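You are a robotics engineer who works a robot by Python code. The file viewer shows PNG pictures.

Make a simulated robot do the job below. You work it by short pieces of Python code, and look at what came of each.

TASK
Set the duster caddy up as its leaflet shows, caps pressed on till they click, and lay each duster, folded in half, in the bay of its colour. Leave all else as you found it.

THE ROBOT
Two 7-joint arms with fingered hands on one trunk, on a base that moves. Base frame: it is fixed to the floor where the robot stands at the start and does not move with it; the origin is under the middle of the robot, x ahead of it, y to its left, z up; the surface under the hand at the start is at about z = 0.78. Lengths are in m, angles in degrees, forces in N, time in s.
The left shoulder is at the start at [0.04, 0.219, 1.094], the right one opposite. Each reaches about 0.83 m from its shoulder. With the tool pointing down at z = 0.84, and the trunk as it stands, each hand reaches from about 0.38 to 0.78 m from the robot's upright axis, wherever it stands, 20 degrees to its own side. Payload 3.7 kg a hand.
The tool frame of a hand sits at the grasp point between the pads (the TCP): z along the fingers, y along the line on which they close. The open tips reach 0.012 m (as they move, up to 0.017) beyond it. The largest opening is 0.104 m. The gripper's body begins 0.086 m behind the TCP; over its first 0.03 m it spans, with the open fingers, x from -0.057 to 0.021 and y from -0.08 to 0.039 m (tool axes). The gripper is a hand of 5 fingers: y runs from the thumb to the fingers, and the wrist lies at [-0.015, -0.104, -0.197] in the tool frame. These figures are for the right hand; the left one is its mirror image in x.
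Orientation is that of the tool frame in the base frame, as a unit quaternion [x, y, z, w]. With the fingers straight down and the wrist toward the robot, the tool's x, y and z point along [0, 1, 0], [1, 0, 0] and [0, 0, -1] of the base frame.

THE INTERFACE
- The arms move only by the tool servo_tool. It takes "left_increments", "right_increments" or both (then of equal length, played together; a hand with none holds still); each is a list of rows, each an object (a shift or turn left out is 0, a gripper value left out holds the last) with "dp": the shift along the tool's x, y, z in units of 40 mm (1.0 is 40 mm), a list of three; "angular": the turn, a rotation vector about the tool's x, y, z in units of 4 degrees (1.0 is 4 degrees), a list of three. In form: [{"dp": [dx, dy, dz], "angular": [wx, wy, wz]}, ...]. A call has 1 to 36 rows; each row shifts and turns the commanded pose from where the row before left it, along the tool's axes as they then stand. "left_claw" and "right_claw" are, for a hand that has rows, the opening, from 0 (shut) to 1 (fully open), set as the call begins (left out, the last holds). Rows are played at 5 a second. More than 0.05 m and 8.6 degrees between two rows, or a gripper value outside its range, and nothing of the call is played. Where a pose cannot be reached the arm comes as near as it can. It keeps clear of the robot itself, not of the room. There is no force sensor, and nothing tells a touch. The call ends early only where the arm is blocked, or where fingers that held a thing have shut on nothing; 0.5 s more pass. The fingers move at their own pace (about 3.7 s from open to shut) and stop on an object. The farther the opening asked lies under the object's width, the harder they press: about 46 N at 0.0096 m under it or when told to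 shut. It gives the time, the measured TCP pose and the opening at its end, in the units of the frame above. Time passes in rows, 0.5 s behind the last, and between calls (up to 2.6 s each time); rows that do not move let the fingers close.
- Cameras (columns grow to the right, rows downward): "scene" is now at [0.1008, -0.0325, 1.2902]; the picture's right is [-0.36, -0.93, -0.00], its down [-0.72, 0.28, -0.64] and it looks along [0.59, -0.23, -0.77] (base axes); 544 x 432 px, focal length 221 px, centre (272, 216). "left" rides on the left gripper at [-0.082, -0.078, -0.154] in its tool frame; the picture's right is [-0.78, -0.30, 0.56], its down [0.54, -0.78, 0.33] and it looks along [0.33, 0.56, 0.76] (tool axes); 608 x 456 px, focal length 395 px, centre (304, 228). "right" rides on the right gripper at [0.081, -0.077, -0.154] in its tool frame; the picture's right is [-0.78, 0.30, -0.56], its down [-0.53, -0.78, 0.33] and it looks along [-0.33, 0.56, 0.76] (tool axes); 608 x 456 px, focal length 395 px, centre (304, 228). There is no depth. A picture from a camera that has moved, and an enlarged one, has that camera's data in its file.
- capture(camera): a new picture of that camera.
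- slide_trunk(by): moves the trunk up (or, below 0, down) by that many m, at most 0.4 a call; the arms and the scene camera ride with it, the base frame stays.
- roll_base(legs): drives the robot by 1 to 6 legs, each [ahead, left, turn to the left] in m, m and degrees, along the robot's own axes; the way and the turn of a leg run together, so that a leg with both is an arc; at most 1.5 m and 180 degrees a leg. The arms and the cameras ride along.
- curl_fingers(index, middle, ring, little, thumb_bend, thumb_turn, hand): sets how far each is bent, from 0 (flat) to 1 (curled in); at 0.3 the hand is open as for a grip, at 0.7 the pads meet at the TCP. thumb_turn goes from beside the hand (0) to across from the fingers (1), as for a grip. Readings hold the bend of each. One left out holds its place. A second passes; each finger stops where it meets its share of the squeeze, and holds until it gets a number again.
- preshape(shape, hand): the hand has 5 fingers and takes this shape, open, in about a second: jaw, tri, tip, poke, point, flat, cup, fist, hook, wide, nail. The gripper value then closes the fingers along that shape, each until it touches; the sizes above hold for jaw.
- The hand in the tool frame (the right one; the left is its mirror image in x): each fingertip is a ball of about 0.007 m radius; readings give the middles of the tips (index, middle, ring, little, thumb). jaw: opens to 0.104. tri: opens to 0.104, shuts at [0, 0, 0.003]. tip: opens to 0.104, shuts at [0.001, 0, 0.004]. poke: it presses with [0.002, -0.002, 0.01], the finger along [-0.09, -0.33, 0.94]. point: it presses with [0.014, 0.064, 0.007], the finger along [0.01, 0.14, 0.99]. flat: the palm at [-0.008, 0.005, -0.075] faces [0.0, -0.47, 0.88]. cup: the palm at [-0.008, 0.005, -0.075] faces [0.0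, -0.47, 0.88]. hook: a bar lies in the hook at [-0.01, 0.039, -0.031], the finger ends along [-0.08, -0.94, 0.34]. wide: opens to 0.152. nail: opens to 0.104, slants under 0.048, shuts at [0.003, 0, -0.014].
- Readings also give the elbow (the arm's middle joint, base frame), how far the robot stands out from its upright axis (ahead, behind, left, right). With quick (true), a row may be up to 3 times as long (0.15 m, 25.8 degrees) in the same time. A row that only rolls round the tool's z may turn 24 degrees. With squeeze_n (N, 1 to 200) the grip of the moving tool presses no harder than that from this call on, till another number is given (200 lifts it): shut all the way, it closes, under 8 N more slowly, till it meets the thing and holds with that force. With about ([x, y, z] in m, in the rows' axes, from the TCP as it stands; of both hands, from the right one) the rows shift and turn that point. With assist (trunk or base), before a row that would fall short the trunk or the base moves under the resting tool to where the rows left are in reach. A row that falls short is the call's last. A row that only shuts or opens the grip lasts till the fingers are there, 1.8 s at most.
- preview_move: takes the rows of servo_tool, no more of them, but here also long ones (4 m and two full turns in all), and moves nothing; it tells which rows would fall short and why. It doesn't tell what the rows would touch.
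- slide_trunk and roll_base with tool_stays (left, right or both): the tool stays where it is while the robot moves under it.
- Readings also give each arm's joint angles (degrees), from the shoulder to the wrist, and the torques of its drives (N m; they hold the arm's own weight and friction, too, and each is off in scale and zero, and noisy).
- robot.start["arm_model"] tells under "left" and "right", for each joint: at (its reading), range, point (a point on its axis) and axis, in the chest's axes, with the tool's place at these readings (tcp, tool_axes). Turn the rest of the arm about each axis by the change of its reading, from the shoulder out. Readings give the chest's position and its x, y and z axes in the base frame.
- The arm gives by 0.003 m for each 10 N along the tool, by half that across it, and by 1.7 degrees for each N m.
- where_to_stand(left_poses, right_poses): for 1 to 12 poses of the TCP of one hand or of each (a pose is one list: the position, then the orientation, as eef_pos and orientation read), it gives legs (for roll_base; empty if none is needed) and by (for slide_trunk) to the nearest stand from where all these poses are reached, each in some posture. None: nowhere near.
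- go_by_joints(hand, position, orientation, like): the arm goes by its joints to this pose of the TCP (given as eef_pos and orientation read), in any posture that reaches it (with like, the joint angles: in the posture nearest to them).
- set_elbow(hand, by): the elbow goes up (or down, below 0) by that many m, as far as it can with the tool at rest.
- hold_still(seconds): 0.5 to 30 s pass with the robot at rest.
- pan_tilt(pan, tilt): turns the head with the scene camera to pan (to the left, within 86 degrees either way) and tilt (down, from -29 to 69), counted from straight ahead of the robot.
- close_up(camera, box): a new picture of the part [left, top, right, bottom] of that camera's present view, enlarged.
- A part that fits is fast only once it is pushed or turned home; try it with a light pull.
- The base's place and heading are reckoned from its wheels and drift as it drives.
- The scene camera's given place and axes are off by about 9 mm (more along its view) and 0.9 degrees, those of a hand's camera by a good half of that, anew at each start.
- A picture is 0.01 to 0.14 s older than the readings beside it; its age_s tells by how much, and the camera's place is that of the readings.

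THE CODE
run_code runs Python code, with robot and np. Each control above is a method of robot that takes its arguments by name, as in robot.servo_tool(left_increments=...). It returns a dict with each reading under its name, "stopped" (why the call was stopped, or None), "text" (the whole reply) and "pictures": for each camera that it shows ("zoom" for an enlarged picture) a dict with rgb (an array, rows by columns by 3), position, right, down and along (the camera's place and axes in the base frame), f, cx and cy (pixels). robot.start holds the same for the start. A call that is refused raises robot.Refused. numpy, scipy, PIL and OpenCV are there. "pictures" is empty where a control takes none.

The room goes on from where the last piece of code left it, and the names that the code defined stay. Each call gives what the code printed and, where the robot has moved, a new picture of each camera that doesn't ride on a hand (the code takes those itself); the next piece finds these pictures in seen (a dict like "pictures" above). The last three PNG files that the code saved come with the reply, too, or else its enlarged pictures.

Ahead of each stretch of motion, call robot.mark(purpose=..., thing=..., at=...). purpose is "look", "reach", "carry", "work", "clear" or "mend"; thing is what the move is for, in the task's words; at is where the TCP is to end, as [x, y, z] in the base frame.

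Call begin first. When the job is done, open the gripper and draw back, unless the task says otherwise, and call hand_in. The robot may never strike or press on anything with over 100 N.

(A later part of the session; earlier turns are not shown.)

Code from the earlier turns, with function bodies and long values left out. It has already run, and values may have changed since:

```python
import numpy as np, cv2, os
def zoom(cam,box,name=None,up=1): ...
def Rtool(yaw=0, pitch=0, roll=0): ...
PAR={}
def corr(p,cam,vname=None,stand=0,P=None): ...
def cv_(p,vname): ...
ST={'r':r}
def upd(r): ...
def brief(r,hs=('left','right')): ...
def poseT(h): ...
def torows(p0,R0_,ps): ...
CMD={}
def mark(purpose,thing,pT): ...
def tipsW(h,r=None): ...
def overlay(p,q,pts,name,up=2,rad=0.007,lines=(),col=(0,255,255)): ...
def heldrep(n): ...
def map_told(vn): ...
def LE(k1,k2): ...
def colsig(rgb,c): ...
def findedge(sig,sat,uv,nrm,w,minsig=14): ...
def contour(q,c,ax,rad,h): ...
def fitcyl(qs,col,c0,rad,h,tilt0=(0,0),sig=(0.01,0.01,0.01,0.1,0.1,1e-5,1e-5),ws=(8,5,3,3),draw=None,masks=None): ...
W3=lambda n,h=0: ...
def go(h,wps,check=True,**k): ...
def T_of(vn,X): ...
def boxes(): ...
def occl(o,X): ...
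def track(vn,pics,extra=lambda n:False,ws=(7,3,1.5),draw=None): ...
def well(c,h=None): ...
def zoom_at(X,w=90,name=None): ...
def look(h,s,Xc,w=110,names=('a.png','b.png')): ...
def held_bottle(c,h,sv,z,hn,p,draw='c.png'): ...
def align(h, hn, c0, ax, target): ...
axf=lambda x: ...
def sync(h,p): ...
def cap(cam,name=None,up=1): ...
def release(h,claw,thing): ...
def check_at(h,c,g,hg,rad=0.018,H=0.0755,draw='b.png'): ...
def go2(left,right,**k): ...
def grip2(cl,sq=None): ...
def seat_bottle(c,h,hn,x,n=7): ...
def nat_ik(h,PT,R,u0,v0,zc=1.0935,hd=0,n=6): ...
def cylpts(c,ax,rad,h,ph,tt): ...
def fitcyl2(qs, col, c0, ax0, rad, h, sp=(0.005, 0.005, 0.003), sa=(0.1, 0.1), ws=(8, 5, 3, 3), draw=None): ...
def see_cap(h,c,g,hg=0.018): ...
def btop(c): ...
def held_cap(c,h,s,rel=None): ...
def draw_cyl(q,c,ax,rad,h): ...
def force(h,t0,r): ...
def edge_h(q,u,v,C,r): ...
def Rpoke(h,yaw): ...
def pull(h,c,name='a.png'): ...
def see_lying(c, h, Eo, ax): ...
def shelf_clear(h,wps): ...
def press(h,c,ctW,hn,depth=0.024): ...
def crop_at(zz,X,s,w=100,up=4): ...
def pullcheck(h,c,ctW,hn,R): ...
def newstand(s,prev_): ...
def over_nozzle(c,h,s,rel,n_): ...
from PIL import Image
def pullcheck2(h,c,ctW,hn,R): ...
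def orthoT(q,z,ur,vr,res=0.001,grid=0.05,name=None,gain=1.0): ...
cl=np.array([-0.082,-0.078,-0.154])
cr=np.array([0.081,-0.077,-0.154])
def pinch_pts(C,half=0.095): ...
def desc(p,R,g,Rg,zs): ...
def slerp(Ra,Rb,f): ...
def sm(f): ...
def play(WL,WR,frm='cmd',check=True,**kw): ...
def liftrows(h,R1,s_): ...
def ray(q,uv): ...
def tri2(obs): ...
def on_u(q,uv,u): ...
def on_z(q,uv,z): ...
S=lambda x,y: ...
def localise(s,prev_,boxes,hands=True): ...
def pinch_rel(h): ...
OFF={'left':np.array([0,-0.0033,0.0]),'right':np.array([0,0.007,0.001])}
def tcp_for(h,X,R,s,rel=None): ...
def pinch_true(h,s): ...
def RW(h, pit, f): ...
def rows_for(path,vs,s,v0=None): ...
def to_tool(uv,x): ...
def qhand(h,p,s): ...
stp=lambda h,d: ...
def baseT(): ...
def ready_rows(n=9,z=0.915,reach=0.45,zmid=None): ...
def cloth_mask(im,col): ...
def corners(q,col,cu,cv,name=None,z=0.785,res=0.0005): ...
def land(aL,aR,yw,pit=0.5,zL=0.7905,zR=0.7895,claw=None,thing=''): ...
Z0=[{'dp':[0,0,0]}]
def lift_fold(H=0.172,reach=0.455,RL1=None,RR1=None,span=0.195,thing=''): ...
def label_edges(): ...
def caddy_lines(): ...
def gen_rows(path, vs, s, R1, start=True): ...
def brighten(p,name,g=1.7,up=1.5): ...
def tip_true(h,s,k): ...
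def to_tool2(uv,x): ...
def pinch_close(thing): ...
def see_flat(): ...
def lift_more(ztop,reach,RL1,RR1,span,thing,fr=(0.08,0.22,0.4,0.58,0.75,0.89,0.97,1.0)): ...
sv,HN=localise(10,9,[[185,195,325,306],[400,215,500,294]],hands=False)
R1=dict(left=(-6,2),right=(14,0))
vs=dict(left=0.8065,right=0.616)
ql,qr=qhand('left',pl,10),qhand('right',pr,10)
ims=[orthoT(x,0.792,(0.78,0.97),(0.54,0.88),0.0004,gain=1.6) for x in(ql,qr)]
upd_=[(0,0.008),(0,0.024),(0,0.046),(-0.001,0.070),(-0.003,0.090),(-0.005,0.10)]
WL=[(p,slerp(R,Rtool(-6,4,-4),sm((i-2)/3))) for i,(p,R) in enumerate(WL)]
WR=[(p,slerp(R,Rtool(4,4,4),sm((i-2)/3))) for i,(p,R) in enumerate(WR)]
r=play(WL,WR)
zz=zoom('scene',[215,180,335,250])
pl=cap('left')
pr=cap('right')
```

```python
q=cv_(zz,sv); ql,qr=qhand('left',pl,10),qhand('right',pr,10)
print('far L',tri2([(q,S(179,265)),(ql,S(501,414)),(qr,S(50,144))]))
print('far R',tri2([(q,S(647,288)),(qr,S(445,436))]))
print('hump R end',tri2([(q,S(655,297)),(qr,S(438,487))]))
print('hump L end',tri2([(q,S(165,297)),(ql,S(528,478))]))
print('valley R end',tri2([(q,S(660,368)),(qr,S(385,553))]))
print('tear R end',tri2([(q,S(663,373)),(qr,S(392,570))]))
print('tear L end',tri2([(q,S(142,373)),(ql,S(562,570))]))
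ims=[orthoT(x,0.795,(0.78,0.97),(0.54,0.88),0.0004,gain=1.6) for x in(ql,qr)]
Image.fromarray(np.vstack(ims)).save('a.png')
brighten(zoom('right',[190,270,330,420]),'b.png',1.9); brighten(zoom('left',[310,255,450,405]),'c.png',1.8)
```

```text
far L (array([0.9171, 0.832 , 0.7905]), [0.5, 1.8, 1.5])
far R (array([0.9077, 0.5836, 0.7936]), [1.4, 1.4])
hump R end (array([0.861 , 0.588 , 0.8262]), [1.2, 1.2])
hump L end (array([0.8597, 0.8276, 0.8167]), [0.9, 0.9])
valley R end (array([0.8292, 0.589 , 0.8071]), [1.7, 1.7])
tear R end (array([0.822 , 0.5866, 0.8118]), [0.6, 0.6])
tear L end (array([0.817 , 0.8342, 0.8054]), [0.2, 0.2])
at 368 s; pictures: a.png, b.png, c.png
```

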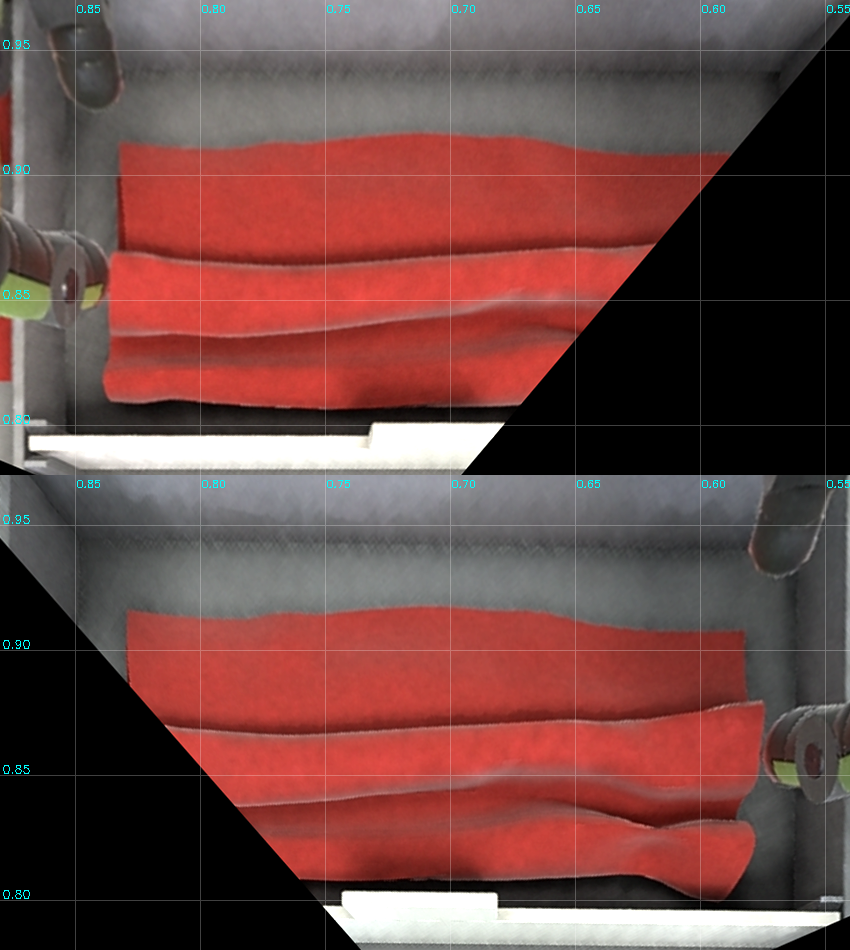

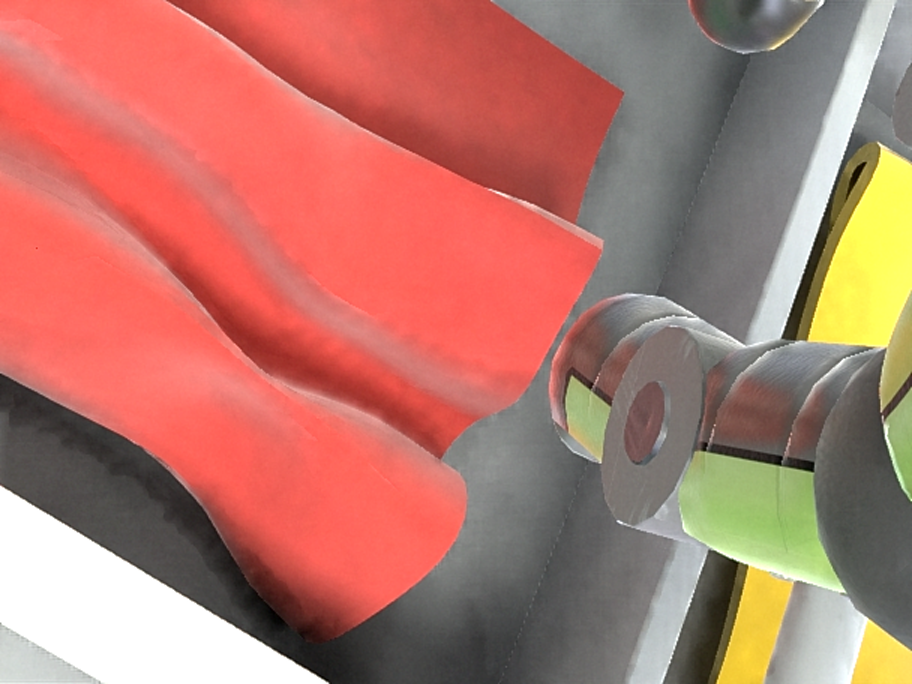

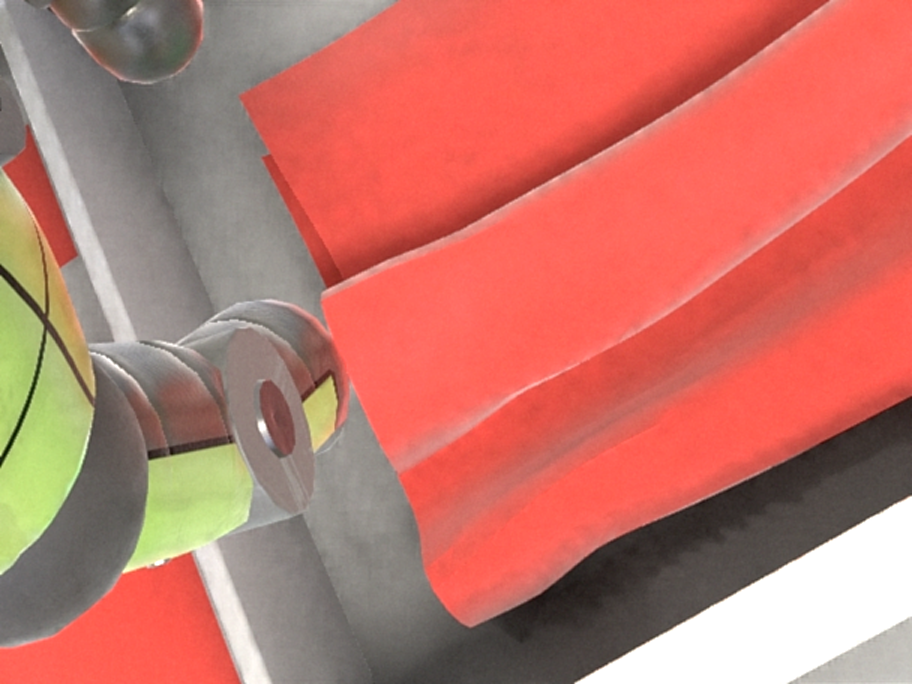

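```python
ya=-np.degrees(PAR['s10_a'])
def spread_pose(h,s,uI,uT,zI,zT,v,roll,yaw=0):
    d=np.hypot(uI-uT,zI-zT); pit=np.degrees(np.arctan2(zI-zT,uI-uT))+np.degrees(0.001/d); R=Rtool(-np.degrees(PAR['s%d_a'%s])+yaw,pit,roll)
    rel=np.array([0,d/2,0.004]); return (tcp_for(h,[uI,v,zI],R,s,rel),R),(d-0.0145)/0.104
VS=dict(left=0.791,right=0.620); RO=dict(left=-9,right=8)
G0={h:spread_pose(h,10,0.883,0.833,0.7912,0.803,VS[h],RO[h]) for h in VS}; print(G0['left'][1])
fr=np.array([0.08,0.24,0.42,0.6,0.75,0.86,0.93,0.975,1.0]); W={}
for h in VS:
    p,R=CMD[h]; g,Rg=G0[h][0]; W[h]=[(np.r_[p[:2]+(g[:2]-p[:2])*sm(f/0.62),p[2]+(g[2]-p[2])*f],slerp(R,Rg,sm(f/0.62))) for f in fr]
print([float(np.linalg.norm(l[0]+OFF['left']+l[1]@cl-r_[0]-OFF['right']-r_[1]@cr).round(3)) for l,r_ in zip(W['left'],W['right'])])
print(robot.preview_move(left_increments=torows(*CMD['left'],W['left']),right_increments=torows(*CMD['right'],W['right']))['text'].split('\n')[0])
```

```text
0.3545532119456273
[0.068, 0.063, 0.058, 0.057, 0.057, 0.057, 0.057, 0.057, 0.057]
every row is in reach
at 368 s; pictures: scene
```

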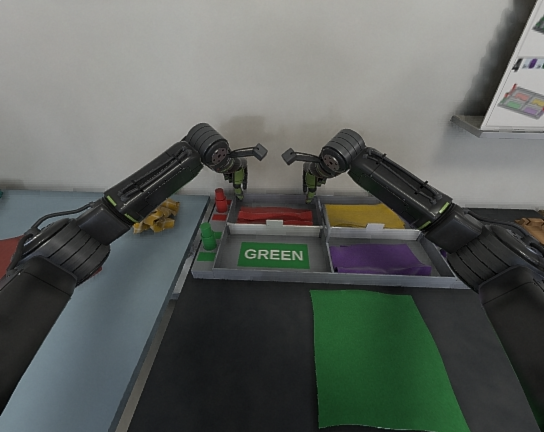

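```python
mark('mend','red duster',(W['left'][-1][0]+W['right'][-1][0])/2)
r=play(W['left'],W['right'],left_claw=0.355,right_claw=0.355)
for h in VS: print(h,[tip_true(h,10,k).round(4) for k in(0,4,3)])
zz=zoom('scene',[205,165,345,260]); brighten(zz,'a.png',1.4); pl=cap('left'); pr=cap('right'); brighten(pl,'b.png',1.5); brighten(pr,'c.png',1.6)
```

```text
every row is in reach
t 370.5 stopped None base [0.3231, 0.63, -13.8] chest z 1.0895
left T [0.8546 0.7563 0.8043] ypr [ -1.7 -11.8  -9.2] open 0.0374 q [74.1, 3.9, -57.3, 33.1, 52.4, -66.2, 26.5] elb [0.52 0.91 1.01]
right T [0.8496 0.5761 0.8023] ypr [ -1.5 -11.7   8. ] open 0.0362 q [73.2, 10.5, -61.6, 41.2, 54.3, -67.5, 31.6] elb [0.51 0.42 1.01]
  left err [ 1.9 -2.9  3.8] tips [[-0.0001, 0.0235, 0.0025], [0.0006, -0.0263, 0.0039]]
  right err [ 1.3 -0.7  2.8] tips [[0.0002, 0.0243, 0.0031], [-0.0005, -0.0259, 0.0032]]
left [array([0.8832, 0.7882, 0.7971]), array([0.8341, 0.7889, 0.8058]), array([0.8644, 0.8351, 0.8601])]
right [array([0.8832, 0.6194, 0.7954]), array([0.834 , 0.6188, 0.8054]), array([0.8637, 0.574 , 0.8605])]
at 371 s; pictures: scene, a.png, b.png, c.png
```

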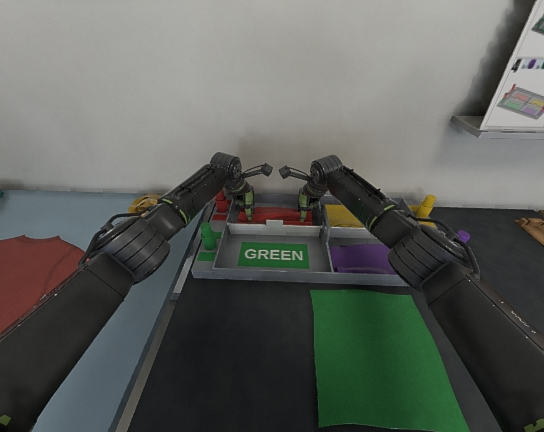

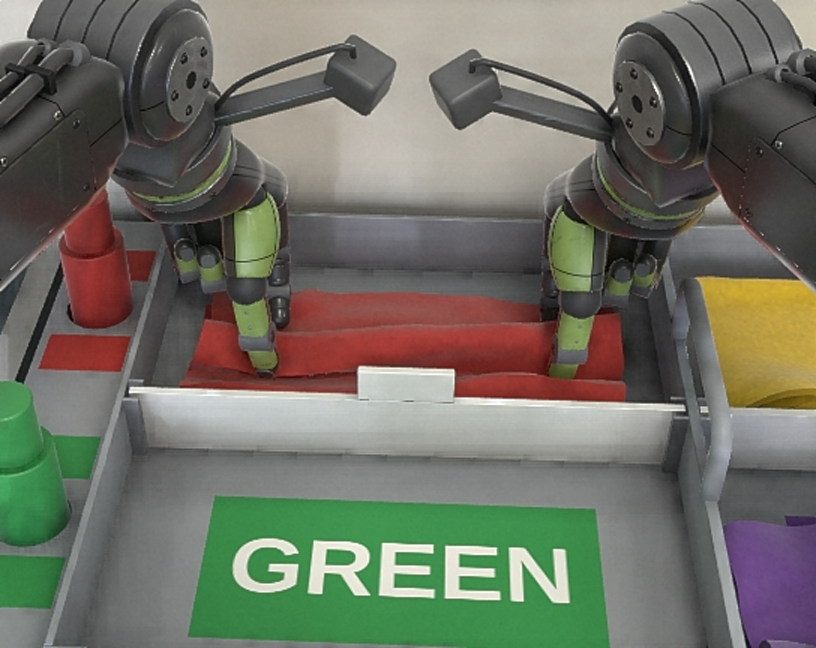

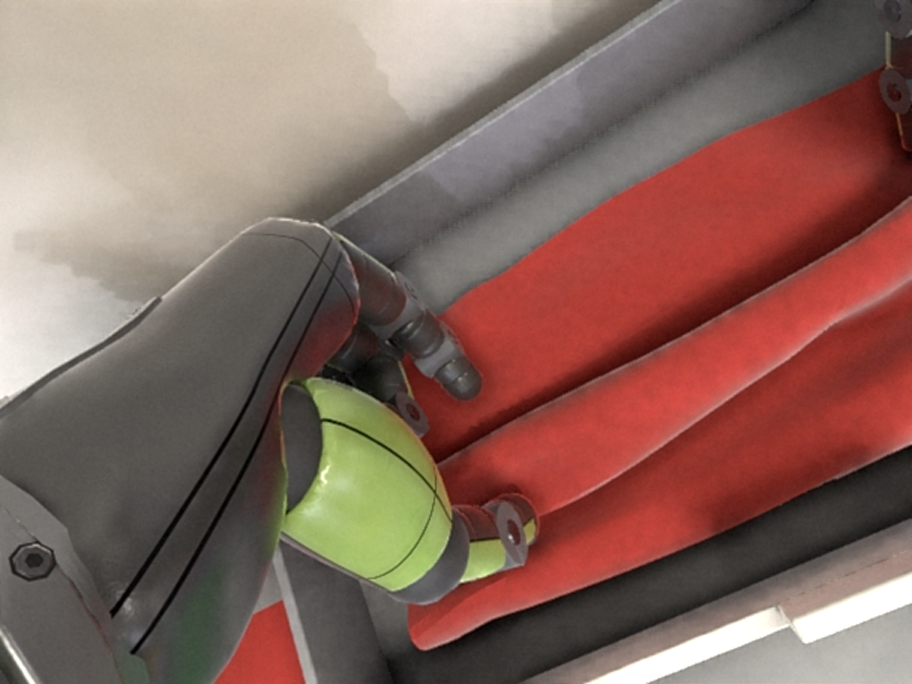

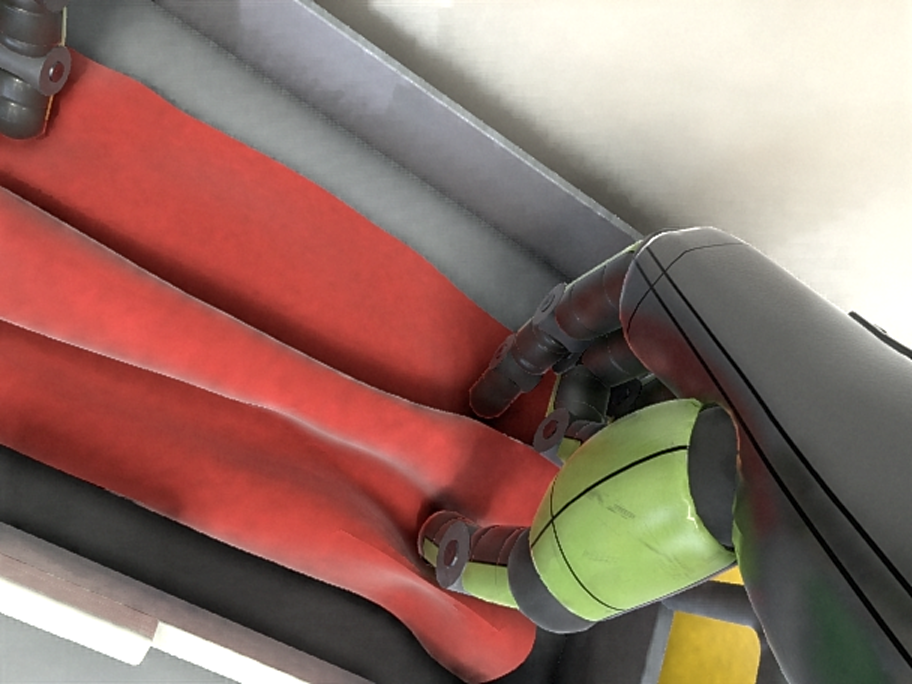

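```python
def spread(steps,s=10):
    W={h:[] for h in VS}
    for uI,uT,zI,zT in steps:
        for h in VS: g,c=spread_pose(h,s,uI,uT,zI,zT,VS[h],RO[h]); W[h].append(g)
    mark('mend','red duster',(W['left'][-1][0]+W['right'][-1][0])/2)
    r=play(W['left'],W['right'],check=False,left_claw=float(c),right_claw=float(c))
    for h in VS: print(h,[tip_true(h,s,k).round(4) for k in(0,4)])
    zz=zoom('scene',[205,165,345,260]); brighten(zz,'a.png',1.4); pl=cap('left'); pr=cap('right'); brighten(pl,'b.png',1.5); brighten(pr,'c.png',1.6)
spread([(0.883,0.826,0.7915,0.801),(0.883,0.820,0.792,0.7995),(0.883,0.814,0.792,0.7985),(0.883,0.811,0.792,0.798)])
```

```text
t 371.8 stopped None base [0.3232, 0.63, -13.8] chest z 1.0893
left T [0.8432 0.7563 0.8004] ypr [-1.5 -3.6 -9.4] open 0.0446 q [67.9, 13.7, -61.1, 56.2, 46.2, -63.6, 39.7] elb [0.5  0.96 0.98]
right T [0.8385 0.5766 0.7985] ypr [-1.4 -3.8  8.1] open 0.0437 q [68.8, 19.0, -65.4, 60.4, 48.2, -63.8, 43.6] elb [0.5  0.38 0.99]
  left err [ 1.9 -3.2  2. ] tips [[-0.0007, 0.0307, 0.0043], [-0.0013, -0.0209, 0.0008]]
  right err [ 1.8 -0.4  1. ] tips [[0.0006, 0.0268, 0.0036], [0.0011, -0.0235, 0.0021]]
left [array([0.8796, 0.7871, 0.7944]), array([0.8284, 0.7871, 0.8011])]
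right [array([0.8755, 0.6202, 0.7943]), array([0.8254, 0.6204, 0.7991])]
at 373 s; pictures: scene, a.png, b.png, c.png
```

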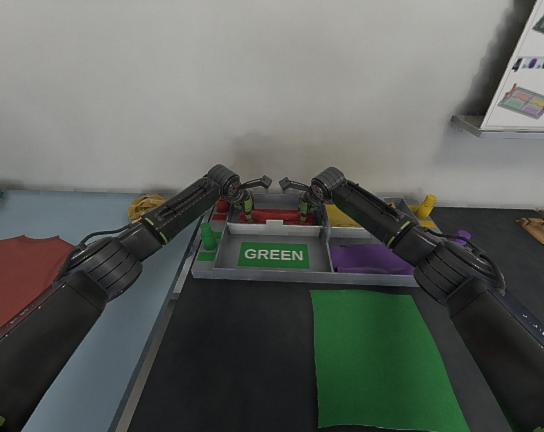

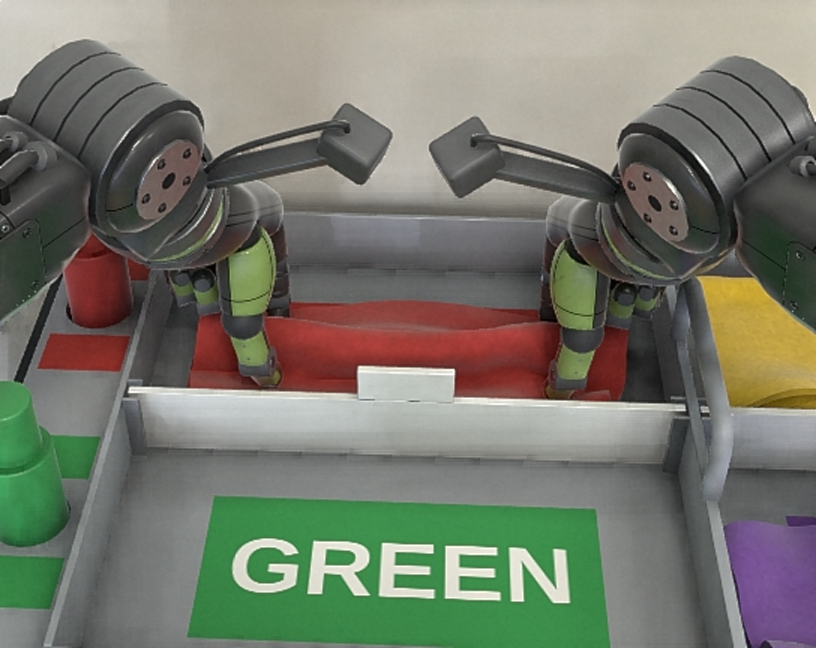

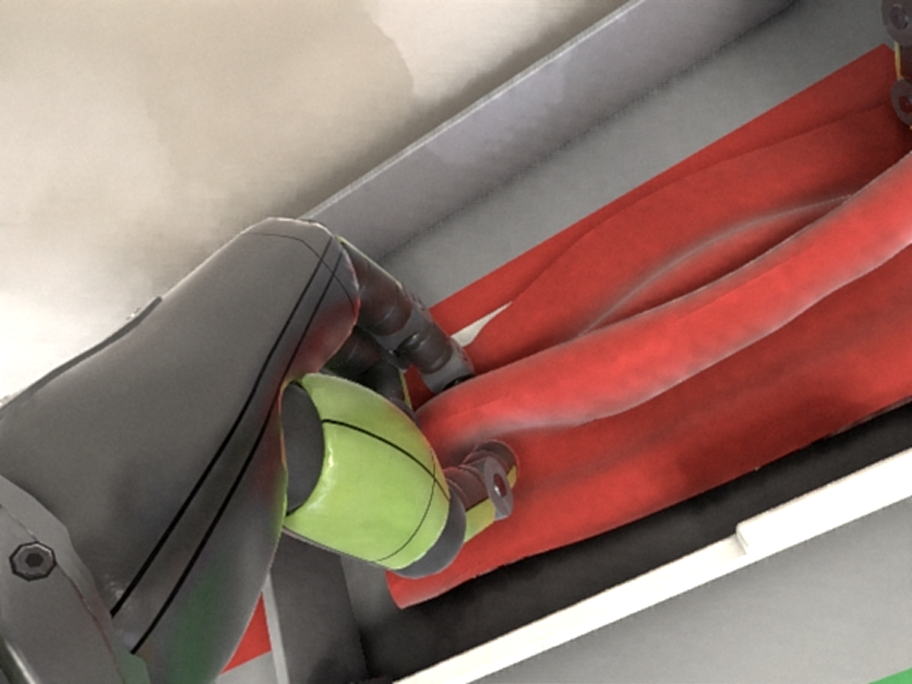

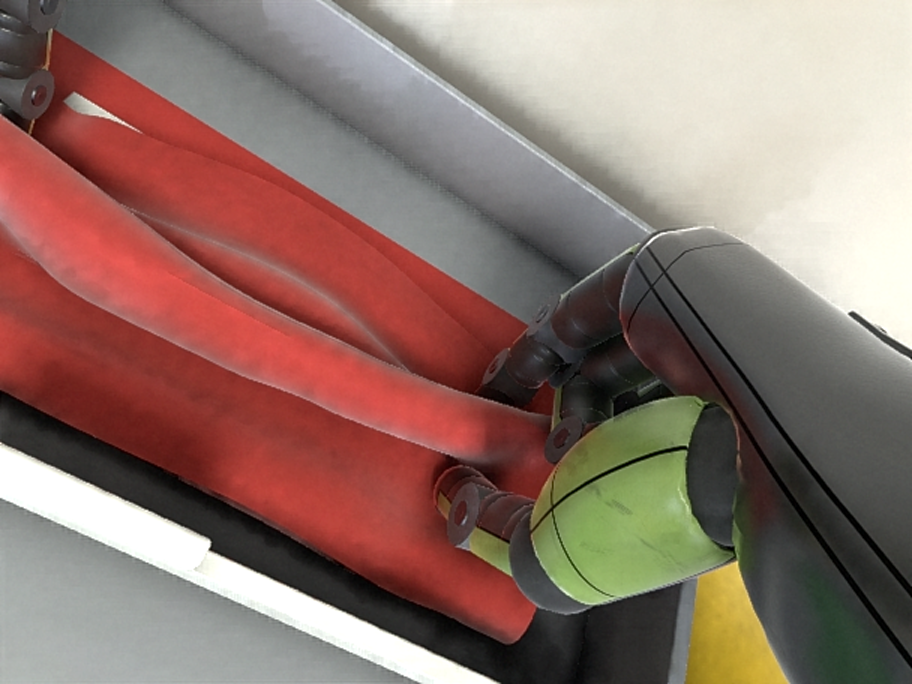

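```python
print(ST['r']['text'][:2500])
r2=robot.capture(camera='left'); print(r2['text'][:2500])
```

```text
t: 371.8
left_eef_pos: [0.9971, 0.5374, 0.8004]
left_orientation: [0.789, 0.608, -0.084, 0.025]
left_opening: 0.0446
left_shape: tip
left_bend: [0.52, 0.94, 0.96, 0.97, 0.57, 1.0]
left_fingertips: [[-0.0007, 0.0307, 0.0043], [0.0092, -0.0038, -0.0484], [0.0245, -0.0073, -0.0579], [0.0359, -0.008, -0.0644], [-0.0013, -0.0209, 0.0008]]
left_joint angles: [67.9, 13.7, -61.1, 56.2, 46.2, -63.6, 39.7]
left_joint torques: [14.54, 0.53, 2.88, 4.85, 0.14, -0.34, -0.2]
left_elbow: [0.7132, 0.8171, 0.9809]
right_eef_pos: [0.9504, 0.3638, 0.7985]
right_orientation: [0.792, 0.605, 0.036, -0.069]
right_opening: 0.0437
right_shape: tip
right_bend: [0.55, 0.95, 0.96, 0.97, 0.54, 1.0]
right_fingertips: [[0.0006, 0.0268, 0.0036], [-0.0092, -0.0039, -0.0498], [-0.0242, -0.0063, -0.0571], [-0.0359, -0.0075, -0.0639], [0.0011, -0.0235, 0.0021]]
right_joint angles: [68.8, 19.0, -65.4, 60.4, 48.2, -63.8, 43.6]
right_joint torques: [16.53, 0.14, 3.67, 2.95, -0.1, 0.1, 0.1]
right_elbow: [0.571, 0.252, 0.987]
left joints allow a turn about the tool's z of: [50.0, -50.0]
right joints allow a turn about the tool's z of: [60.0, -60.0]
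trunk travel left (down, up): [-0.327, 0.144]
robot x, y, heading: [0.3232, 0.63, -13.8]
stands out: [0.73, 0.38, 0.36, 0.38]
chest position: [0.3269, 0.6248, 1.0893]
chest axes: [[0.9719, -0.2353, -0.003], [0.2353, 0.9719, 0.0001], [0.0029, -0.0008, 1.0]]
head pan, tilt: [-0.1, 42.1]
taken
at 373 s; pictures: none, as the robot has not moved
```

```python
print([k for k in r2.keys()]); print(robot.preview_move(left_increments=Z0,right_increments=Z0)['text']); print(tipsW('left')[[0,4]].round(3),tipsW('right')[[0,4]].round(3))
pl=cap('left'); pr=cap('right'); print(pl.get('age_s'))
overlay(pl,corr(pl,'left'),list(tipsW('left')[[0,4]]),'b.png',1.5); overlay(pr,corr(pr,'right'),list(tipsW('right')[[0,4]]),'c.png',1.5)
ql,qr=qhand('left',pl,10),qhand('right',pr,10)
ims=[orthoT(x,0.792,(0.78,0.97),(0.54,0.88),0.0004,gain=1.6) for x in(ql,qr)]
Image.fromarray(np.vstack(ims)).save('a.png')
```

```text
['stopped', 'text', 'taken', 'pictures']
every row is in reach
left fingertips at the last pose, as now bent (base frame): [[1.01, 0.533, 0.794], [1.0, 0.555, 0.852], [1.002, 0.573, 0.857], [1.005, 0.584, 0.86], [0.984, 0.541, 0.797]]
right fingertips at the last pose, as now bent (base frame): [[0.964, 0.361, 0.793], [0.945, 0.347, 0.851], [0.938, 0.332, 0.856], [0.934, 0.321, 0.859], [0.936, 0.368, 0.797]]
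[[1.024 0.529 0.793]
 [0.974 0.542 0.8  ]] [[0.975 0.358 0.792]
 [0.927 0.371 0.798]]
0.038
at 373 s; pictures: scene, b.png, c.png, a.png
```

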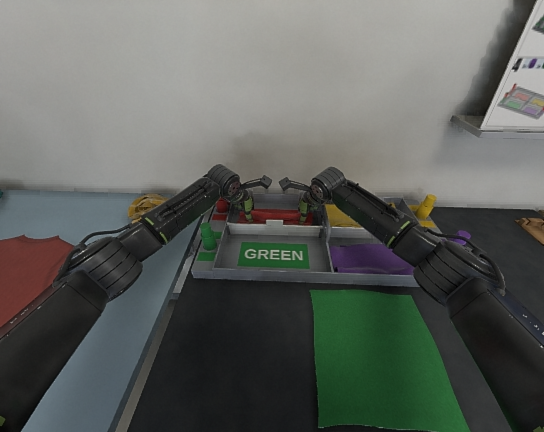

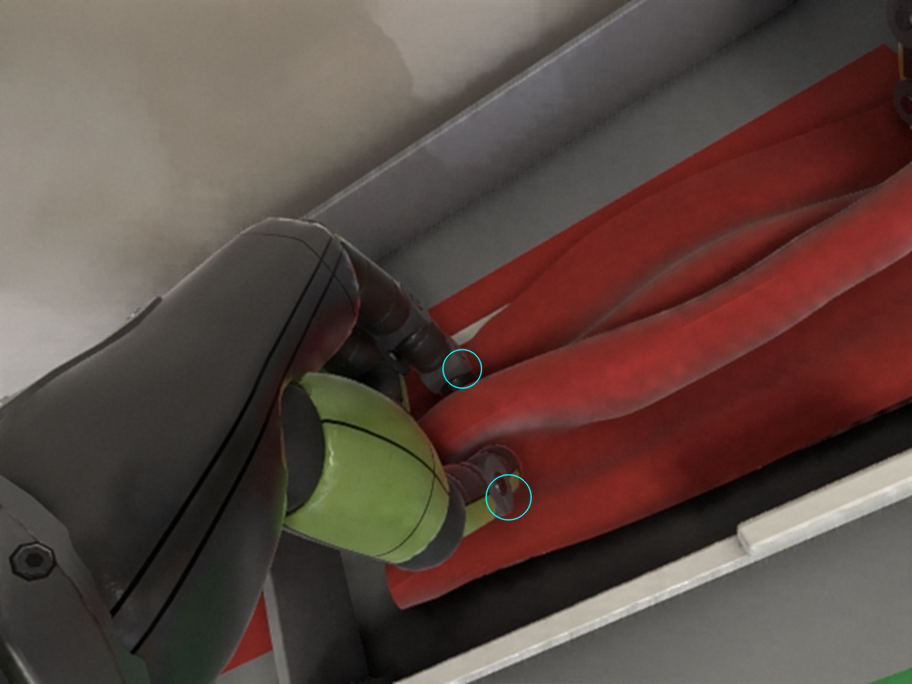

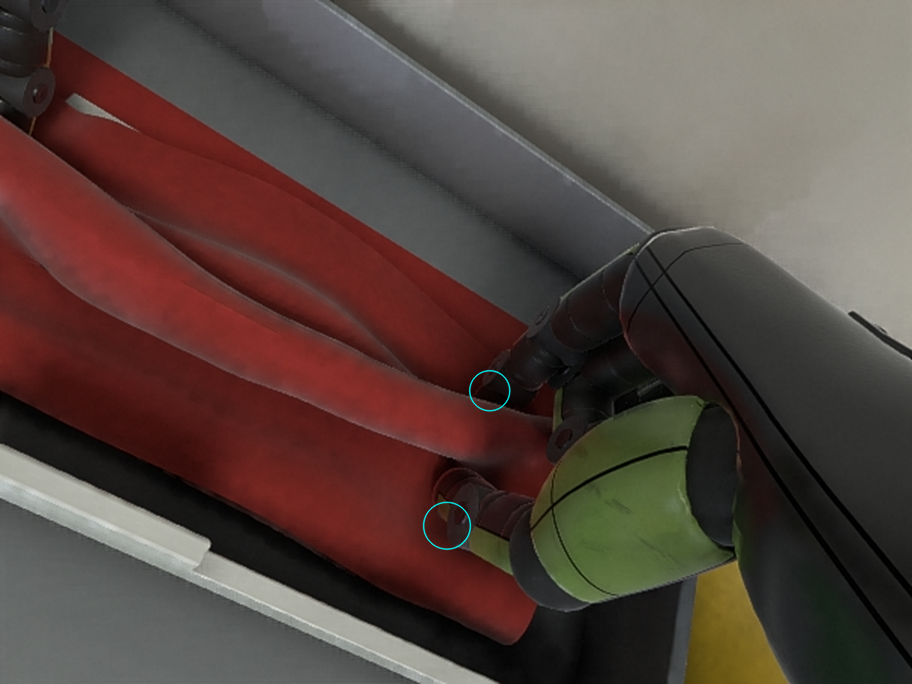

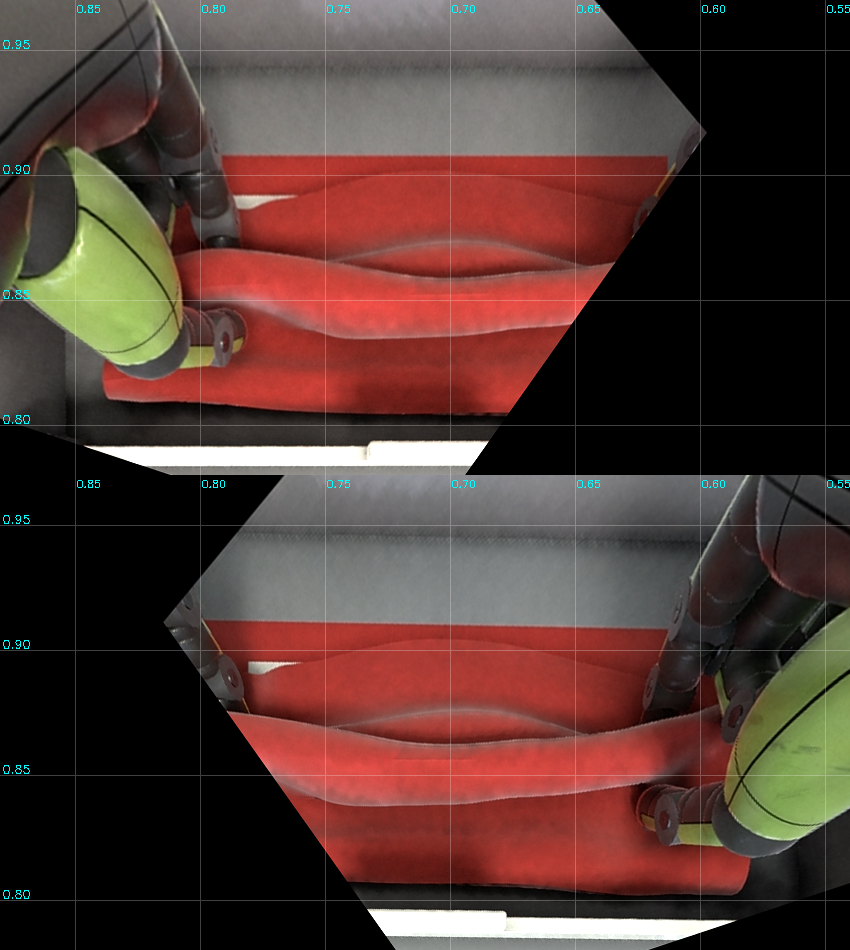

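```python
mark('mend','red duster',poseT('left')[0])
r=upd(robot.curl_fingers(index=0.40,thumb_bend=0.45,hand='left')); print(r['left_bend'],r['left_fingertips'],r['right_bend'])
r=upd(robot.curl_fingers(index=0.40,thumb_bend=0.45,hand='right')); brief(r); print(r['left_bend'],r['right_bend'])
def see_red(s=10):
    for h in VS: print(h,[tip_true(h,s,k).round(4) for k in(0,4)],((poseT(h)[0]-CMD[h][0])*1000).round(1))
    zz=zoom('scene',[205,165,345,260]); pl=cap('left'); pr=cap('right'); brighten(pl,'b.png',1.5); brighten(pr,'c.png',1.6)
    ql,qr=qhand('left',pl,s),qhand('right',pr,s)
    ims=[orthoT(x,0.792,(0.78,0.97),(0.54,0.88),0.0004,gain=1.6) for x in(ql,qr)]
    Image.fromarray(np.vstack(ims)).save('a.png'); return zz,pl,pr
zz,pl,pr=see_red()
```

```text
[0.44, 0.97, 0.98, 1.0, 0.47, 1.0] [[-0.0058, 0.0401, 0.0048], [0.0075, -0.0031, -0.0532], [0.0252, -0.0061, -0.0602], [0.0372, -0.0065, -0.066], [0.0031, -0.0392, 0.0018]] [0.62, 0.95, 0.97, 0.98, 0.63, 1.0]
t 375.3 stopped None base [0.323, 0.63, -13.8] chest z 1.0891
left T [0.8406 0.7568 0.7993] ypr [-1.5 -3.9 -9.2] open 0.0673 q [67.8, 13.7, -61.2, 56.2, 46.4, -63.9, 39.6] elb [0.5  0.96 0.98]
right T [0.8363 0.5766 0.7988] ypr [-1.4 -3.9  8.1] open 0.0617 q [68.8, 19.0, -65.4, 60.5, 48.3, -64.0, 43.5] elb [0.5  0.38 0.99]
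[0.42, 0.97, 0.98, 1.0, 0.47, 1.0] [0.46, 0.95, 0.97, 0.98, 0.48, 1.0]
left [array([0.8898, 0.7824, 0.7931]), array([0.8074, 0.7917, 0.7997])] [-0.7 -2.7  0.9]
right [array([0.8832, 0.6247, 0.7931]), array([0.8082, 0.6164, 0.8003])] [-0.5 -0.4  1.3]
at 376 s; pictures: scene, b.png, c.png, a.png
```

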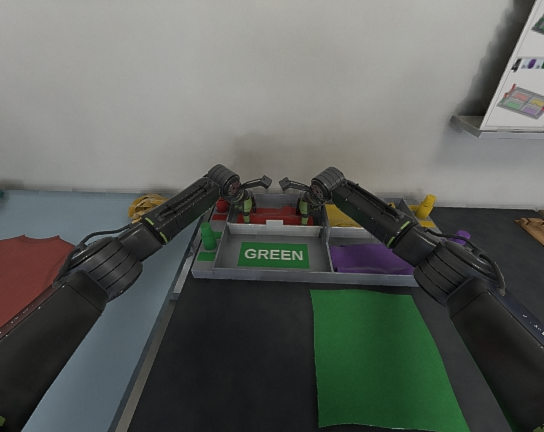

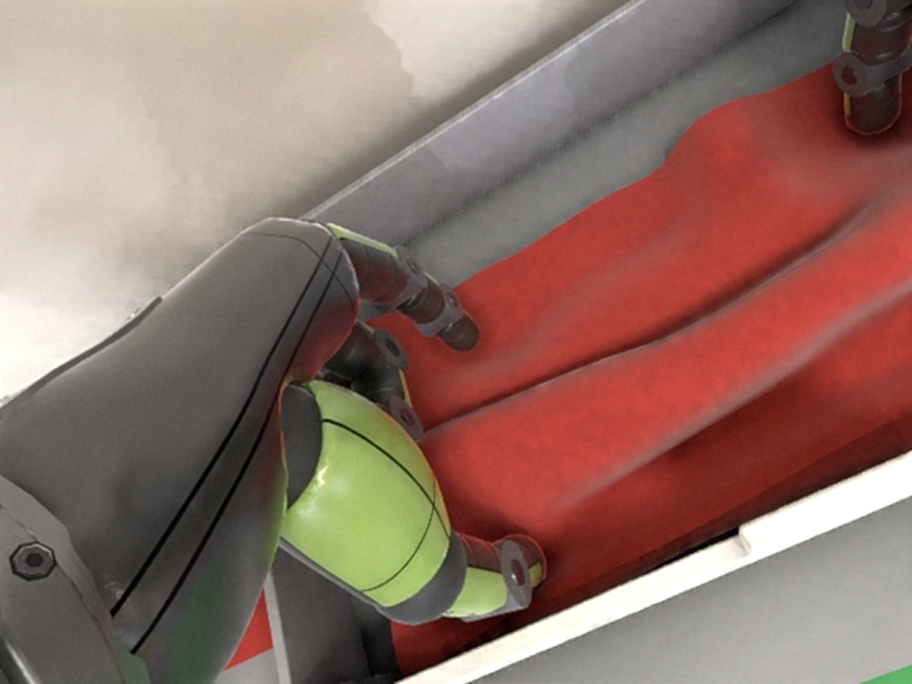

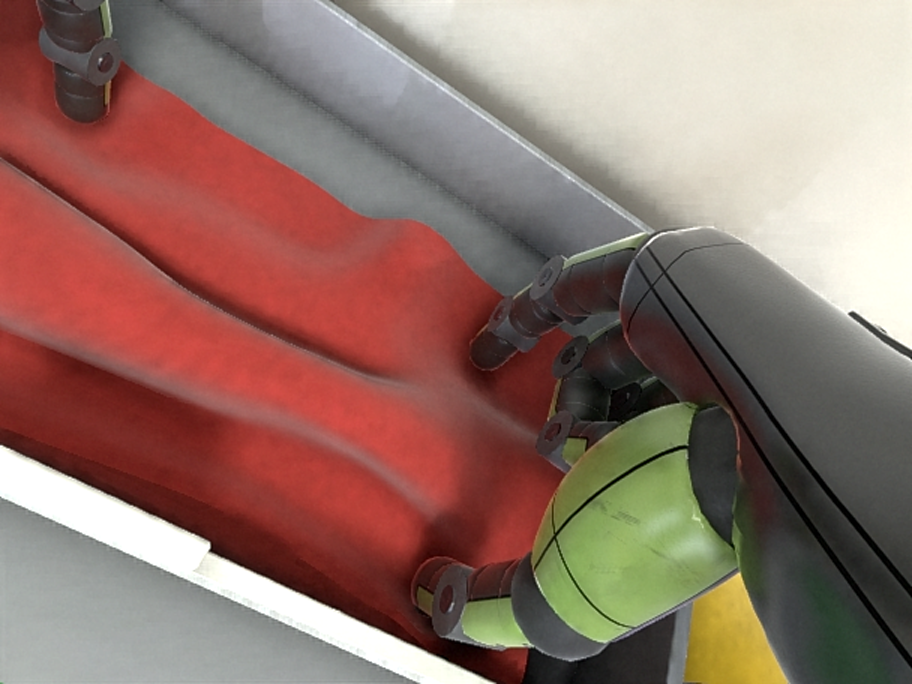

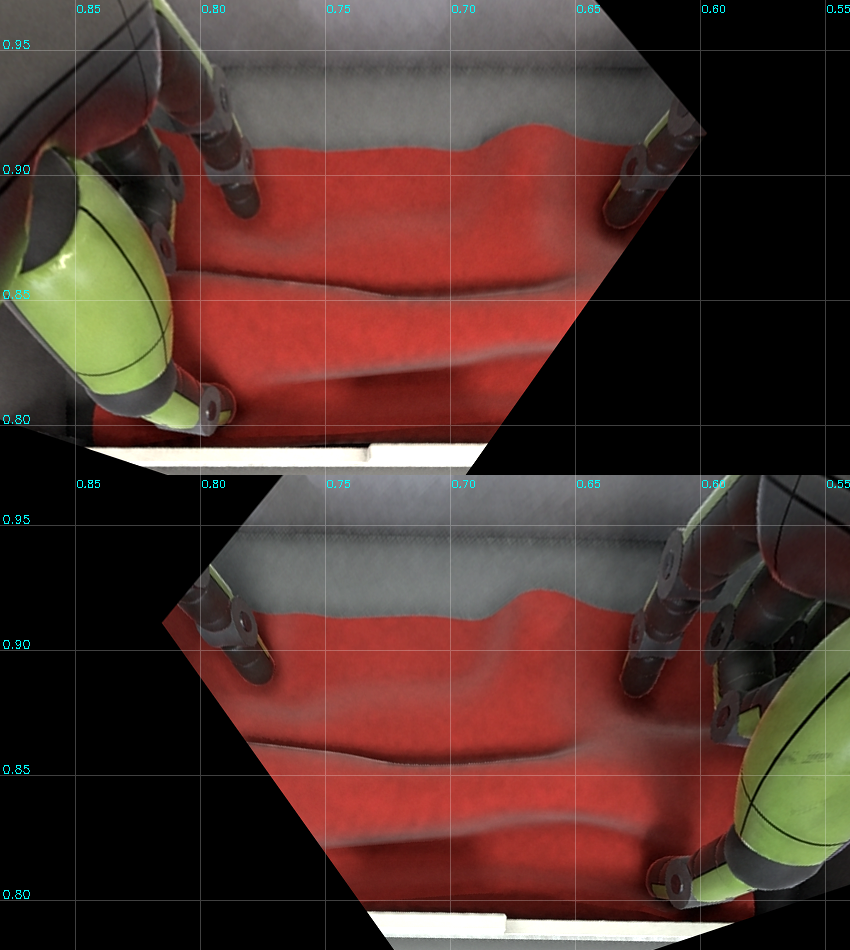

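```python
r=upd(robot.curl_fingers(index=0.27,hand='left')); r=upd(robot.curl_fingers(index=0.27,hand='right')); print(r['left_bend'],r['right_bend'])
r=play([stp('left',[0,0.003,0]),stp('left',[0,0.007,0])],[stp('right',[0,-0.002,0]),stp('right',[0,-0.004,0])],check=False)
zz,pl,pr=see_red()
```

```text
[0.29, 0.97, 0.98, 1.0, 0.45, 1.0] [0.4, 0.95, 0.97, 0.98, 0.45, 1.0]
t 378.3 stopped None base [0.3231, 0.63, -13.8] chest z 1.0892
left T [0.8416 0.764  0.7984] ypr [-1.5 -3.9 -9.3] open 0.0864 q [67.6, 14.5, -60.9, 56.4, 46.7, -63.8, 39.0] elb [0.5  0.97 0.98]
right T [0.8364 0.5743 0.7982] ypr [-1.2 -3.9  8.2] open 0.0715 q [68.6, 19.5, -65.3, 60.9, 48.5, -63.8, 43.2] elb [0.49 0.38 0.99]
  left err [ 0.3 -2.4 -0. ] tips [[-0.0067, 0.0617, 0.0022], [0.0028, -0.0393, 0.0031]]
  right err [-0.4  1.3  0.7] tips [[0.0069, 0.047, 0.0042], [-0.0025, -0.0389, 0.0031]]
left [array([0.9089, 0.7892, 0.7931]), array([0.8079, 0.7985, 0.7976])] [ 0.3 -2.4 -0. ]
right [array([0.8936, 0.6244, 0.7928]), array([0.8079, 0.6145, 0.7985])] [-0.4  1.3  0.7]
at 378 s; pictures: scene, b.png, c.png, a.png
```

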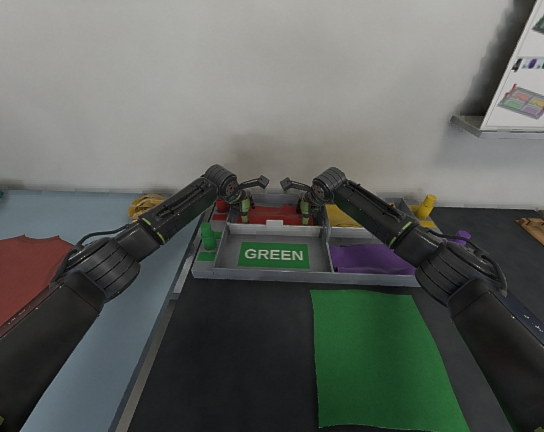

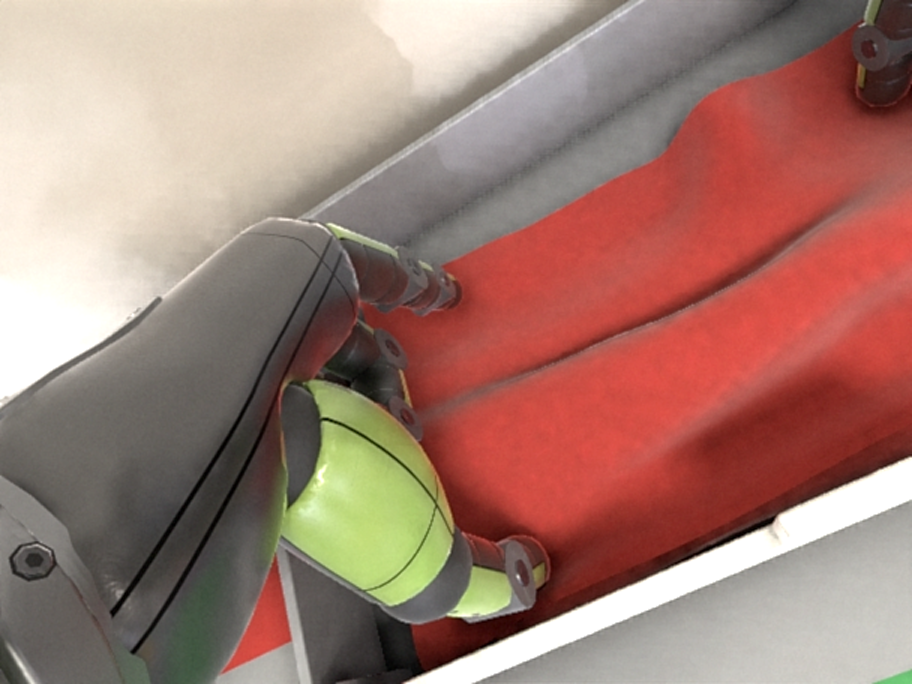

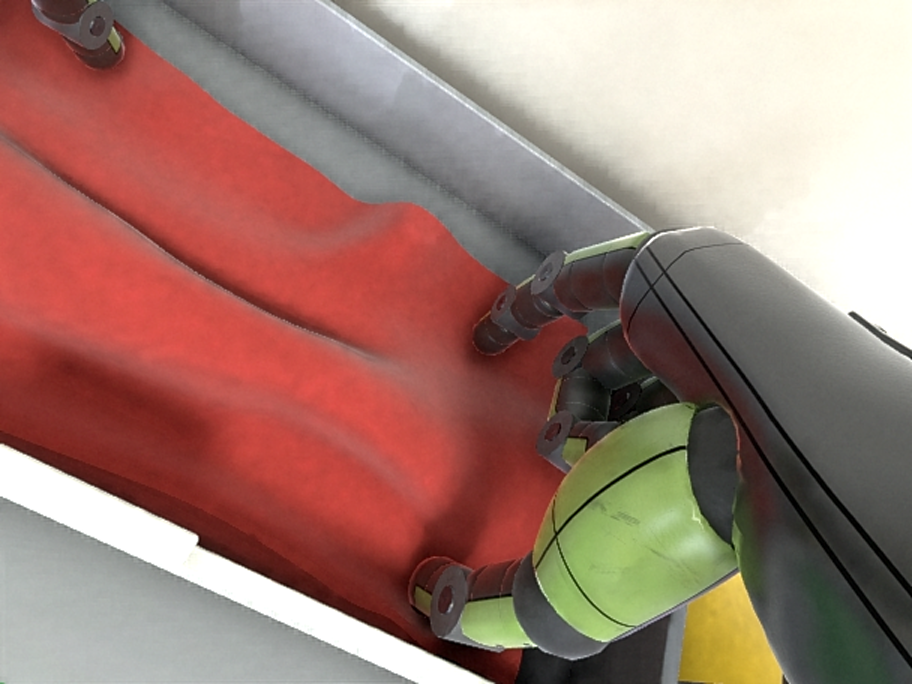

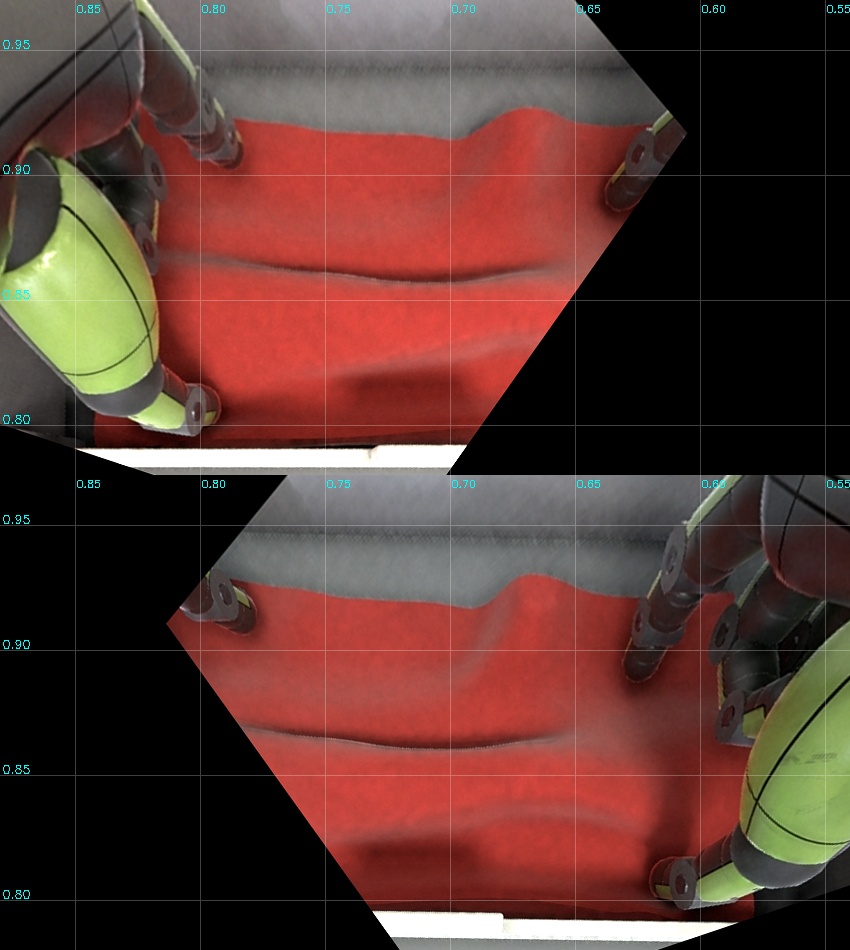

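```python
mark('clear','red duster',[0.82,0.67,0.90])
upd_=[(0,0.008),(0,0.024),(0,0.046),(-0.003,0.070),(-0.010,0.090),(-0.018,0.102)]
WL=[stp('left',[a,0,b]) for a,b in upd_]; WR=[stp('right',[a,0,b]) for a,b in upd_]
r=play(WL,WR)
if r['stopped']:
    for h in('left','right'): CMD[h]=poseT(h)
zz,pl,pr=see_red(); brighten(zoom('scene',[215,180,335,250]),'c.png',1.5)
```

```text
every row is in reach
t 380.0 stopped None base [0.323, 0.63, -13.8] chest z 1.0902
left T [0.8235 0.7642 0.8998] ypr [-1.4 -4.  -9.2] open 0.0866 q [74.2, 17.6, -57.2, 67.1, 49.3, -77.4, 42.1] elb [0.51 0.98 1.02]
right T [0.8188 0.5716 0.8983] ypr [-1.3 -4.2  8.1] open 0.0842 q [76.1, 23.1, -62.5, 70.7, 52.6, -76.6, 45.6] elb [0.5  0.36 1.03]
  left err [ 0.2 -2.3 -0.6] tips [[-0.0056, 0.061, 0.0023], [0.0035, -0.04, 0.0016]]
  right err [-0.  -1.4 -1.2] tips [[0.0058, 0.0586, 0.0035], [-0.0038, -0.0397, 0.0023]]
left [array([0.8901, 0.7901, 0.8941]), array([0.7893, 0.799 , 0.9005])] [ 0.2 -2.3 -0.6]
right [array([0.8876, 0.62  , 0.8924]), array([0.7896, 0.61  , 0.8994])] [-0.  -1.4 -1.2]
at 380 s; pictures: scene, b.png, a.png, c.png
```

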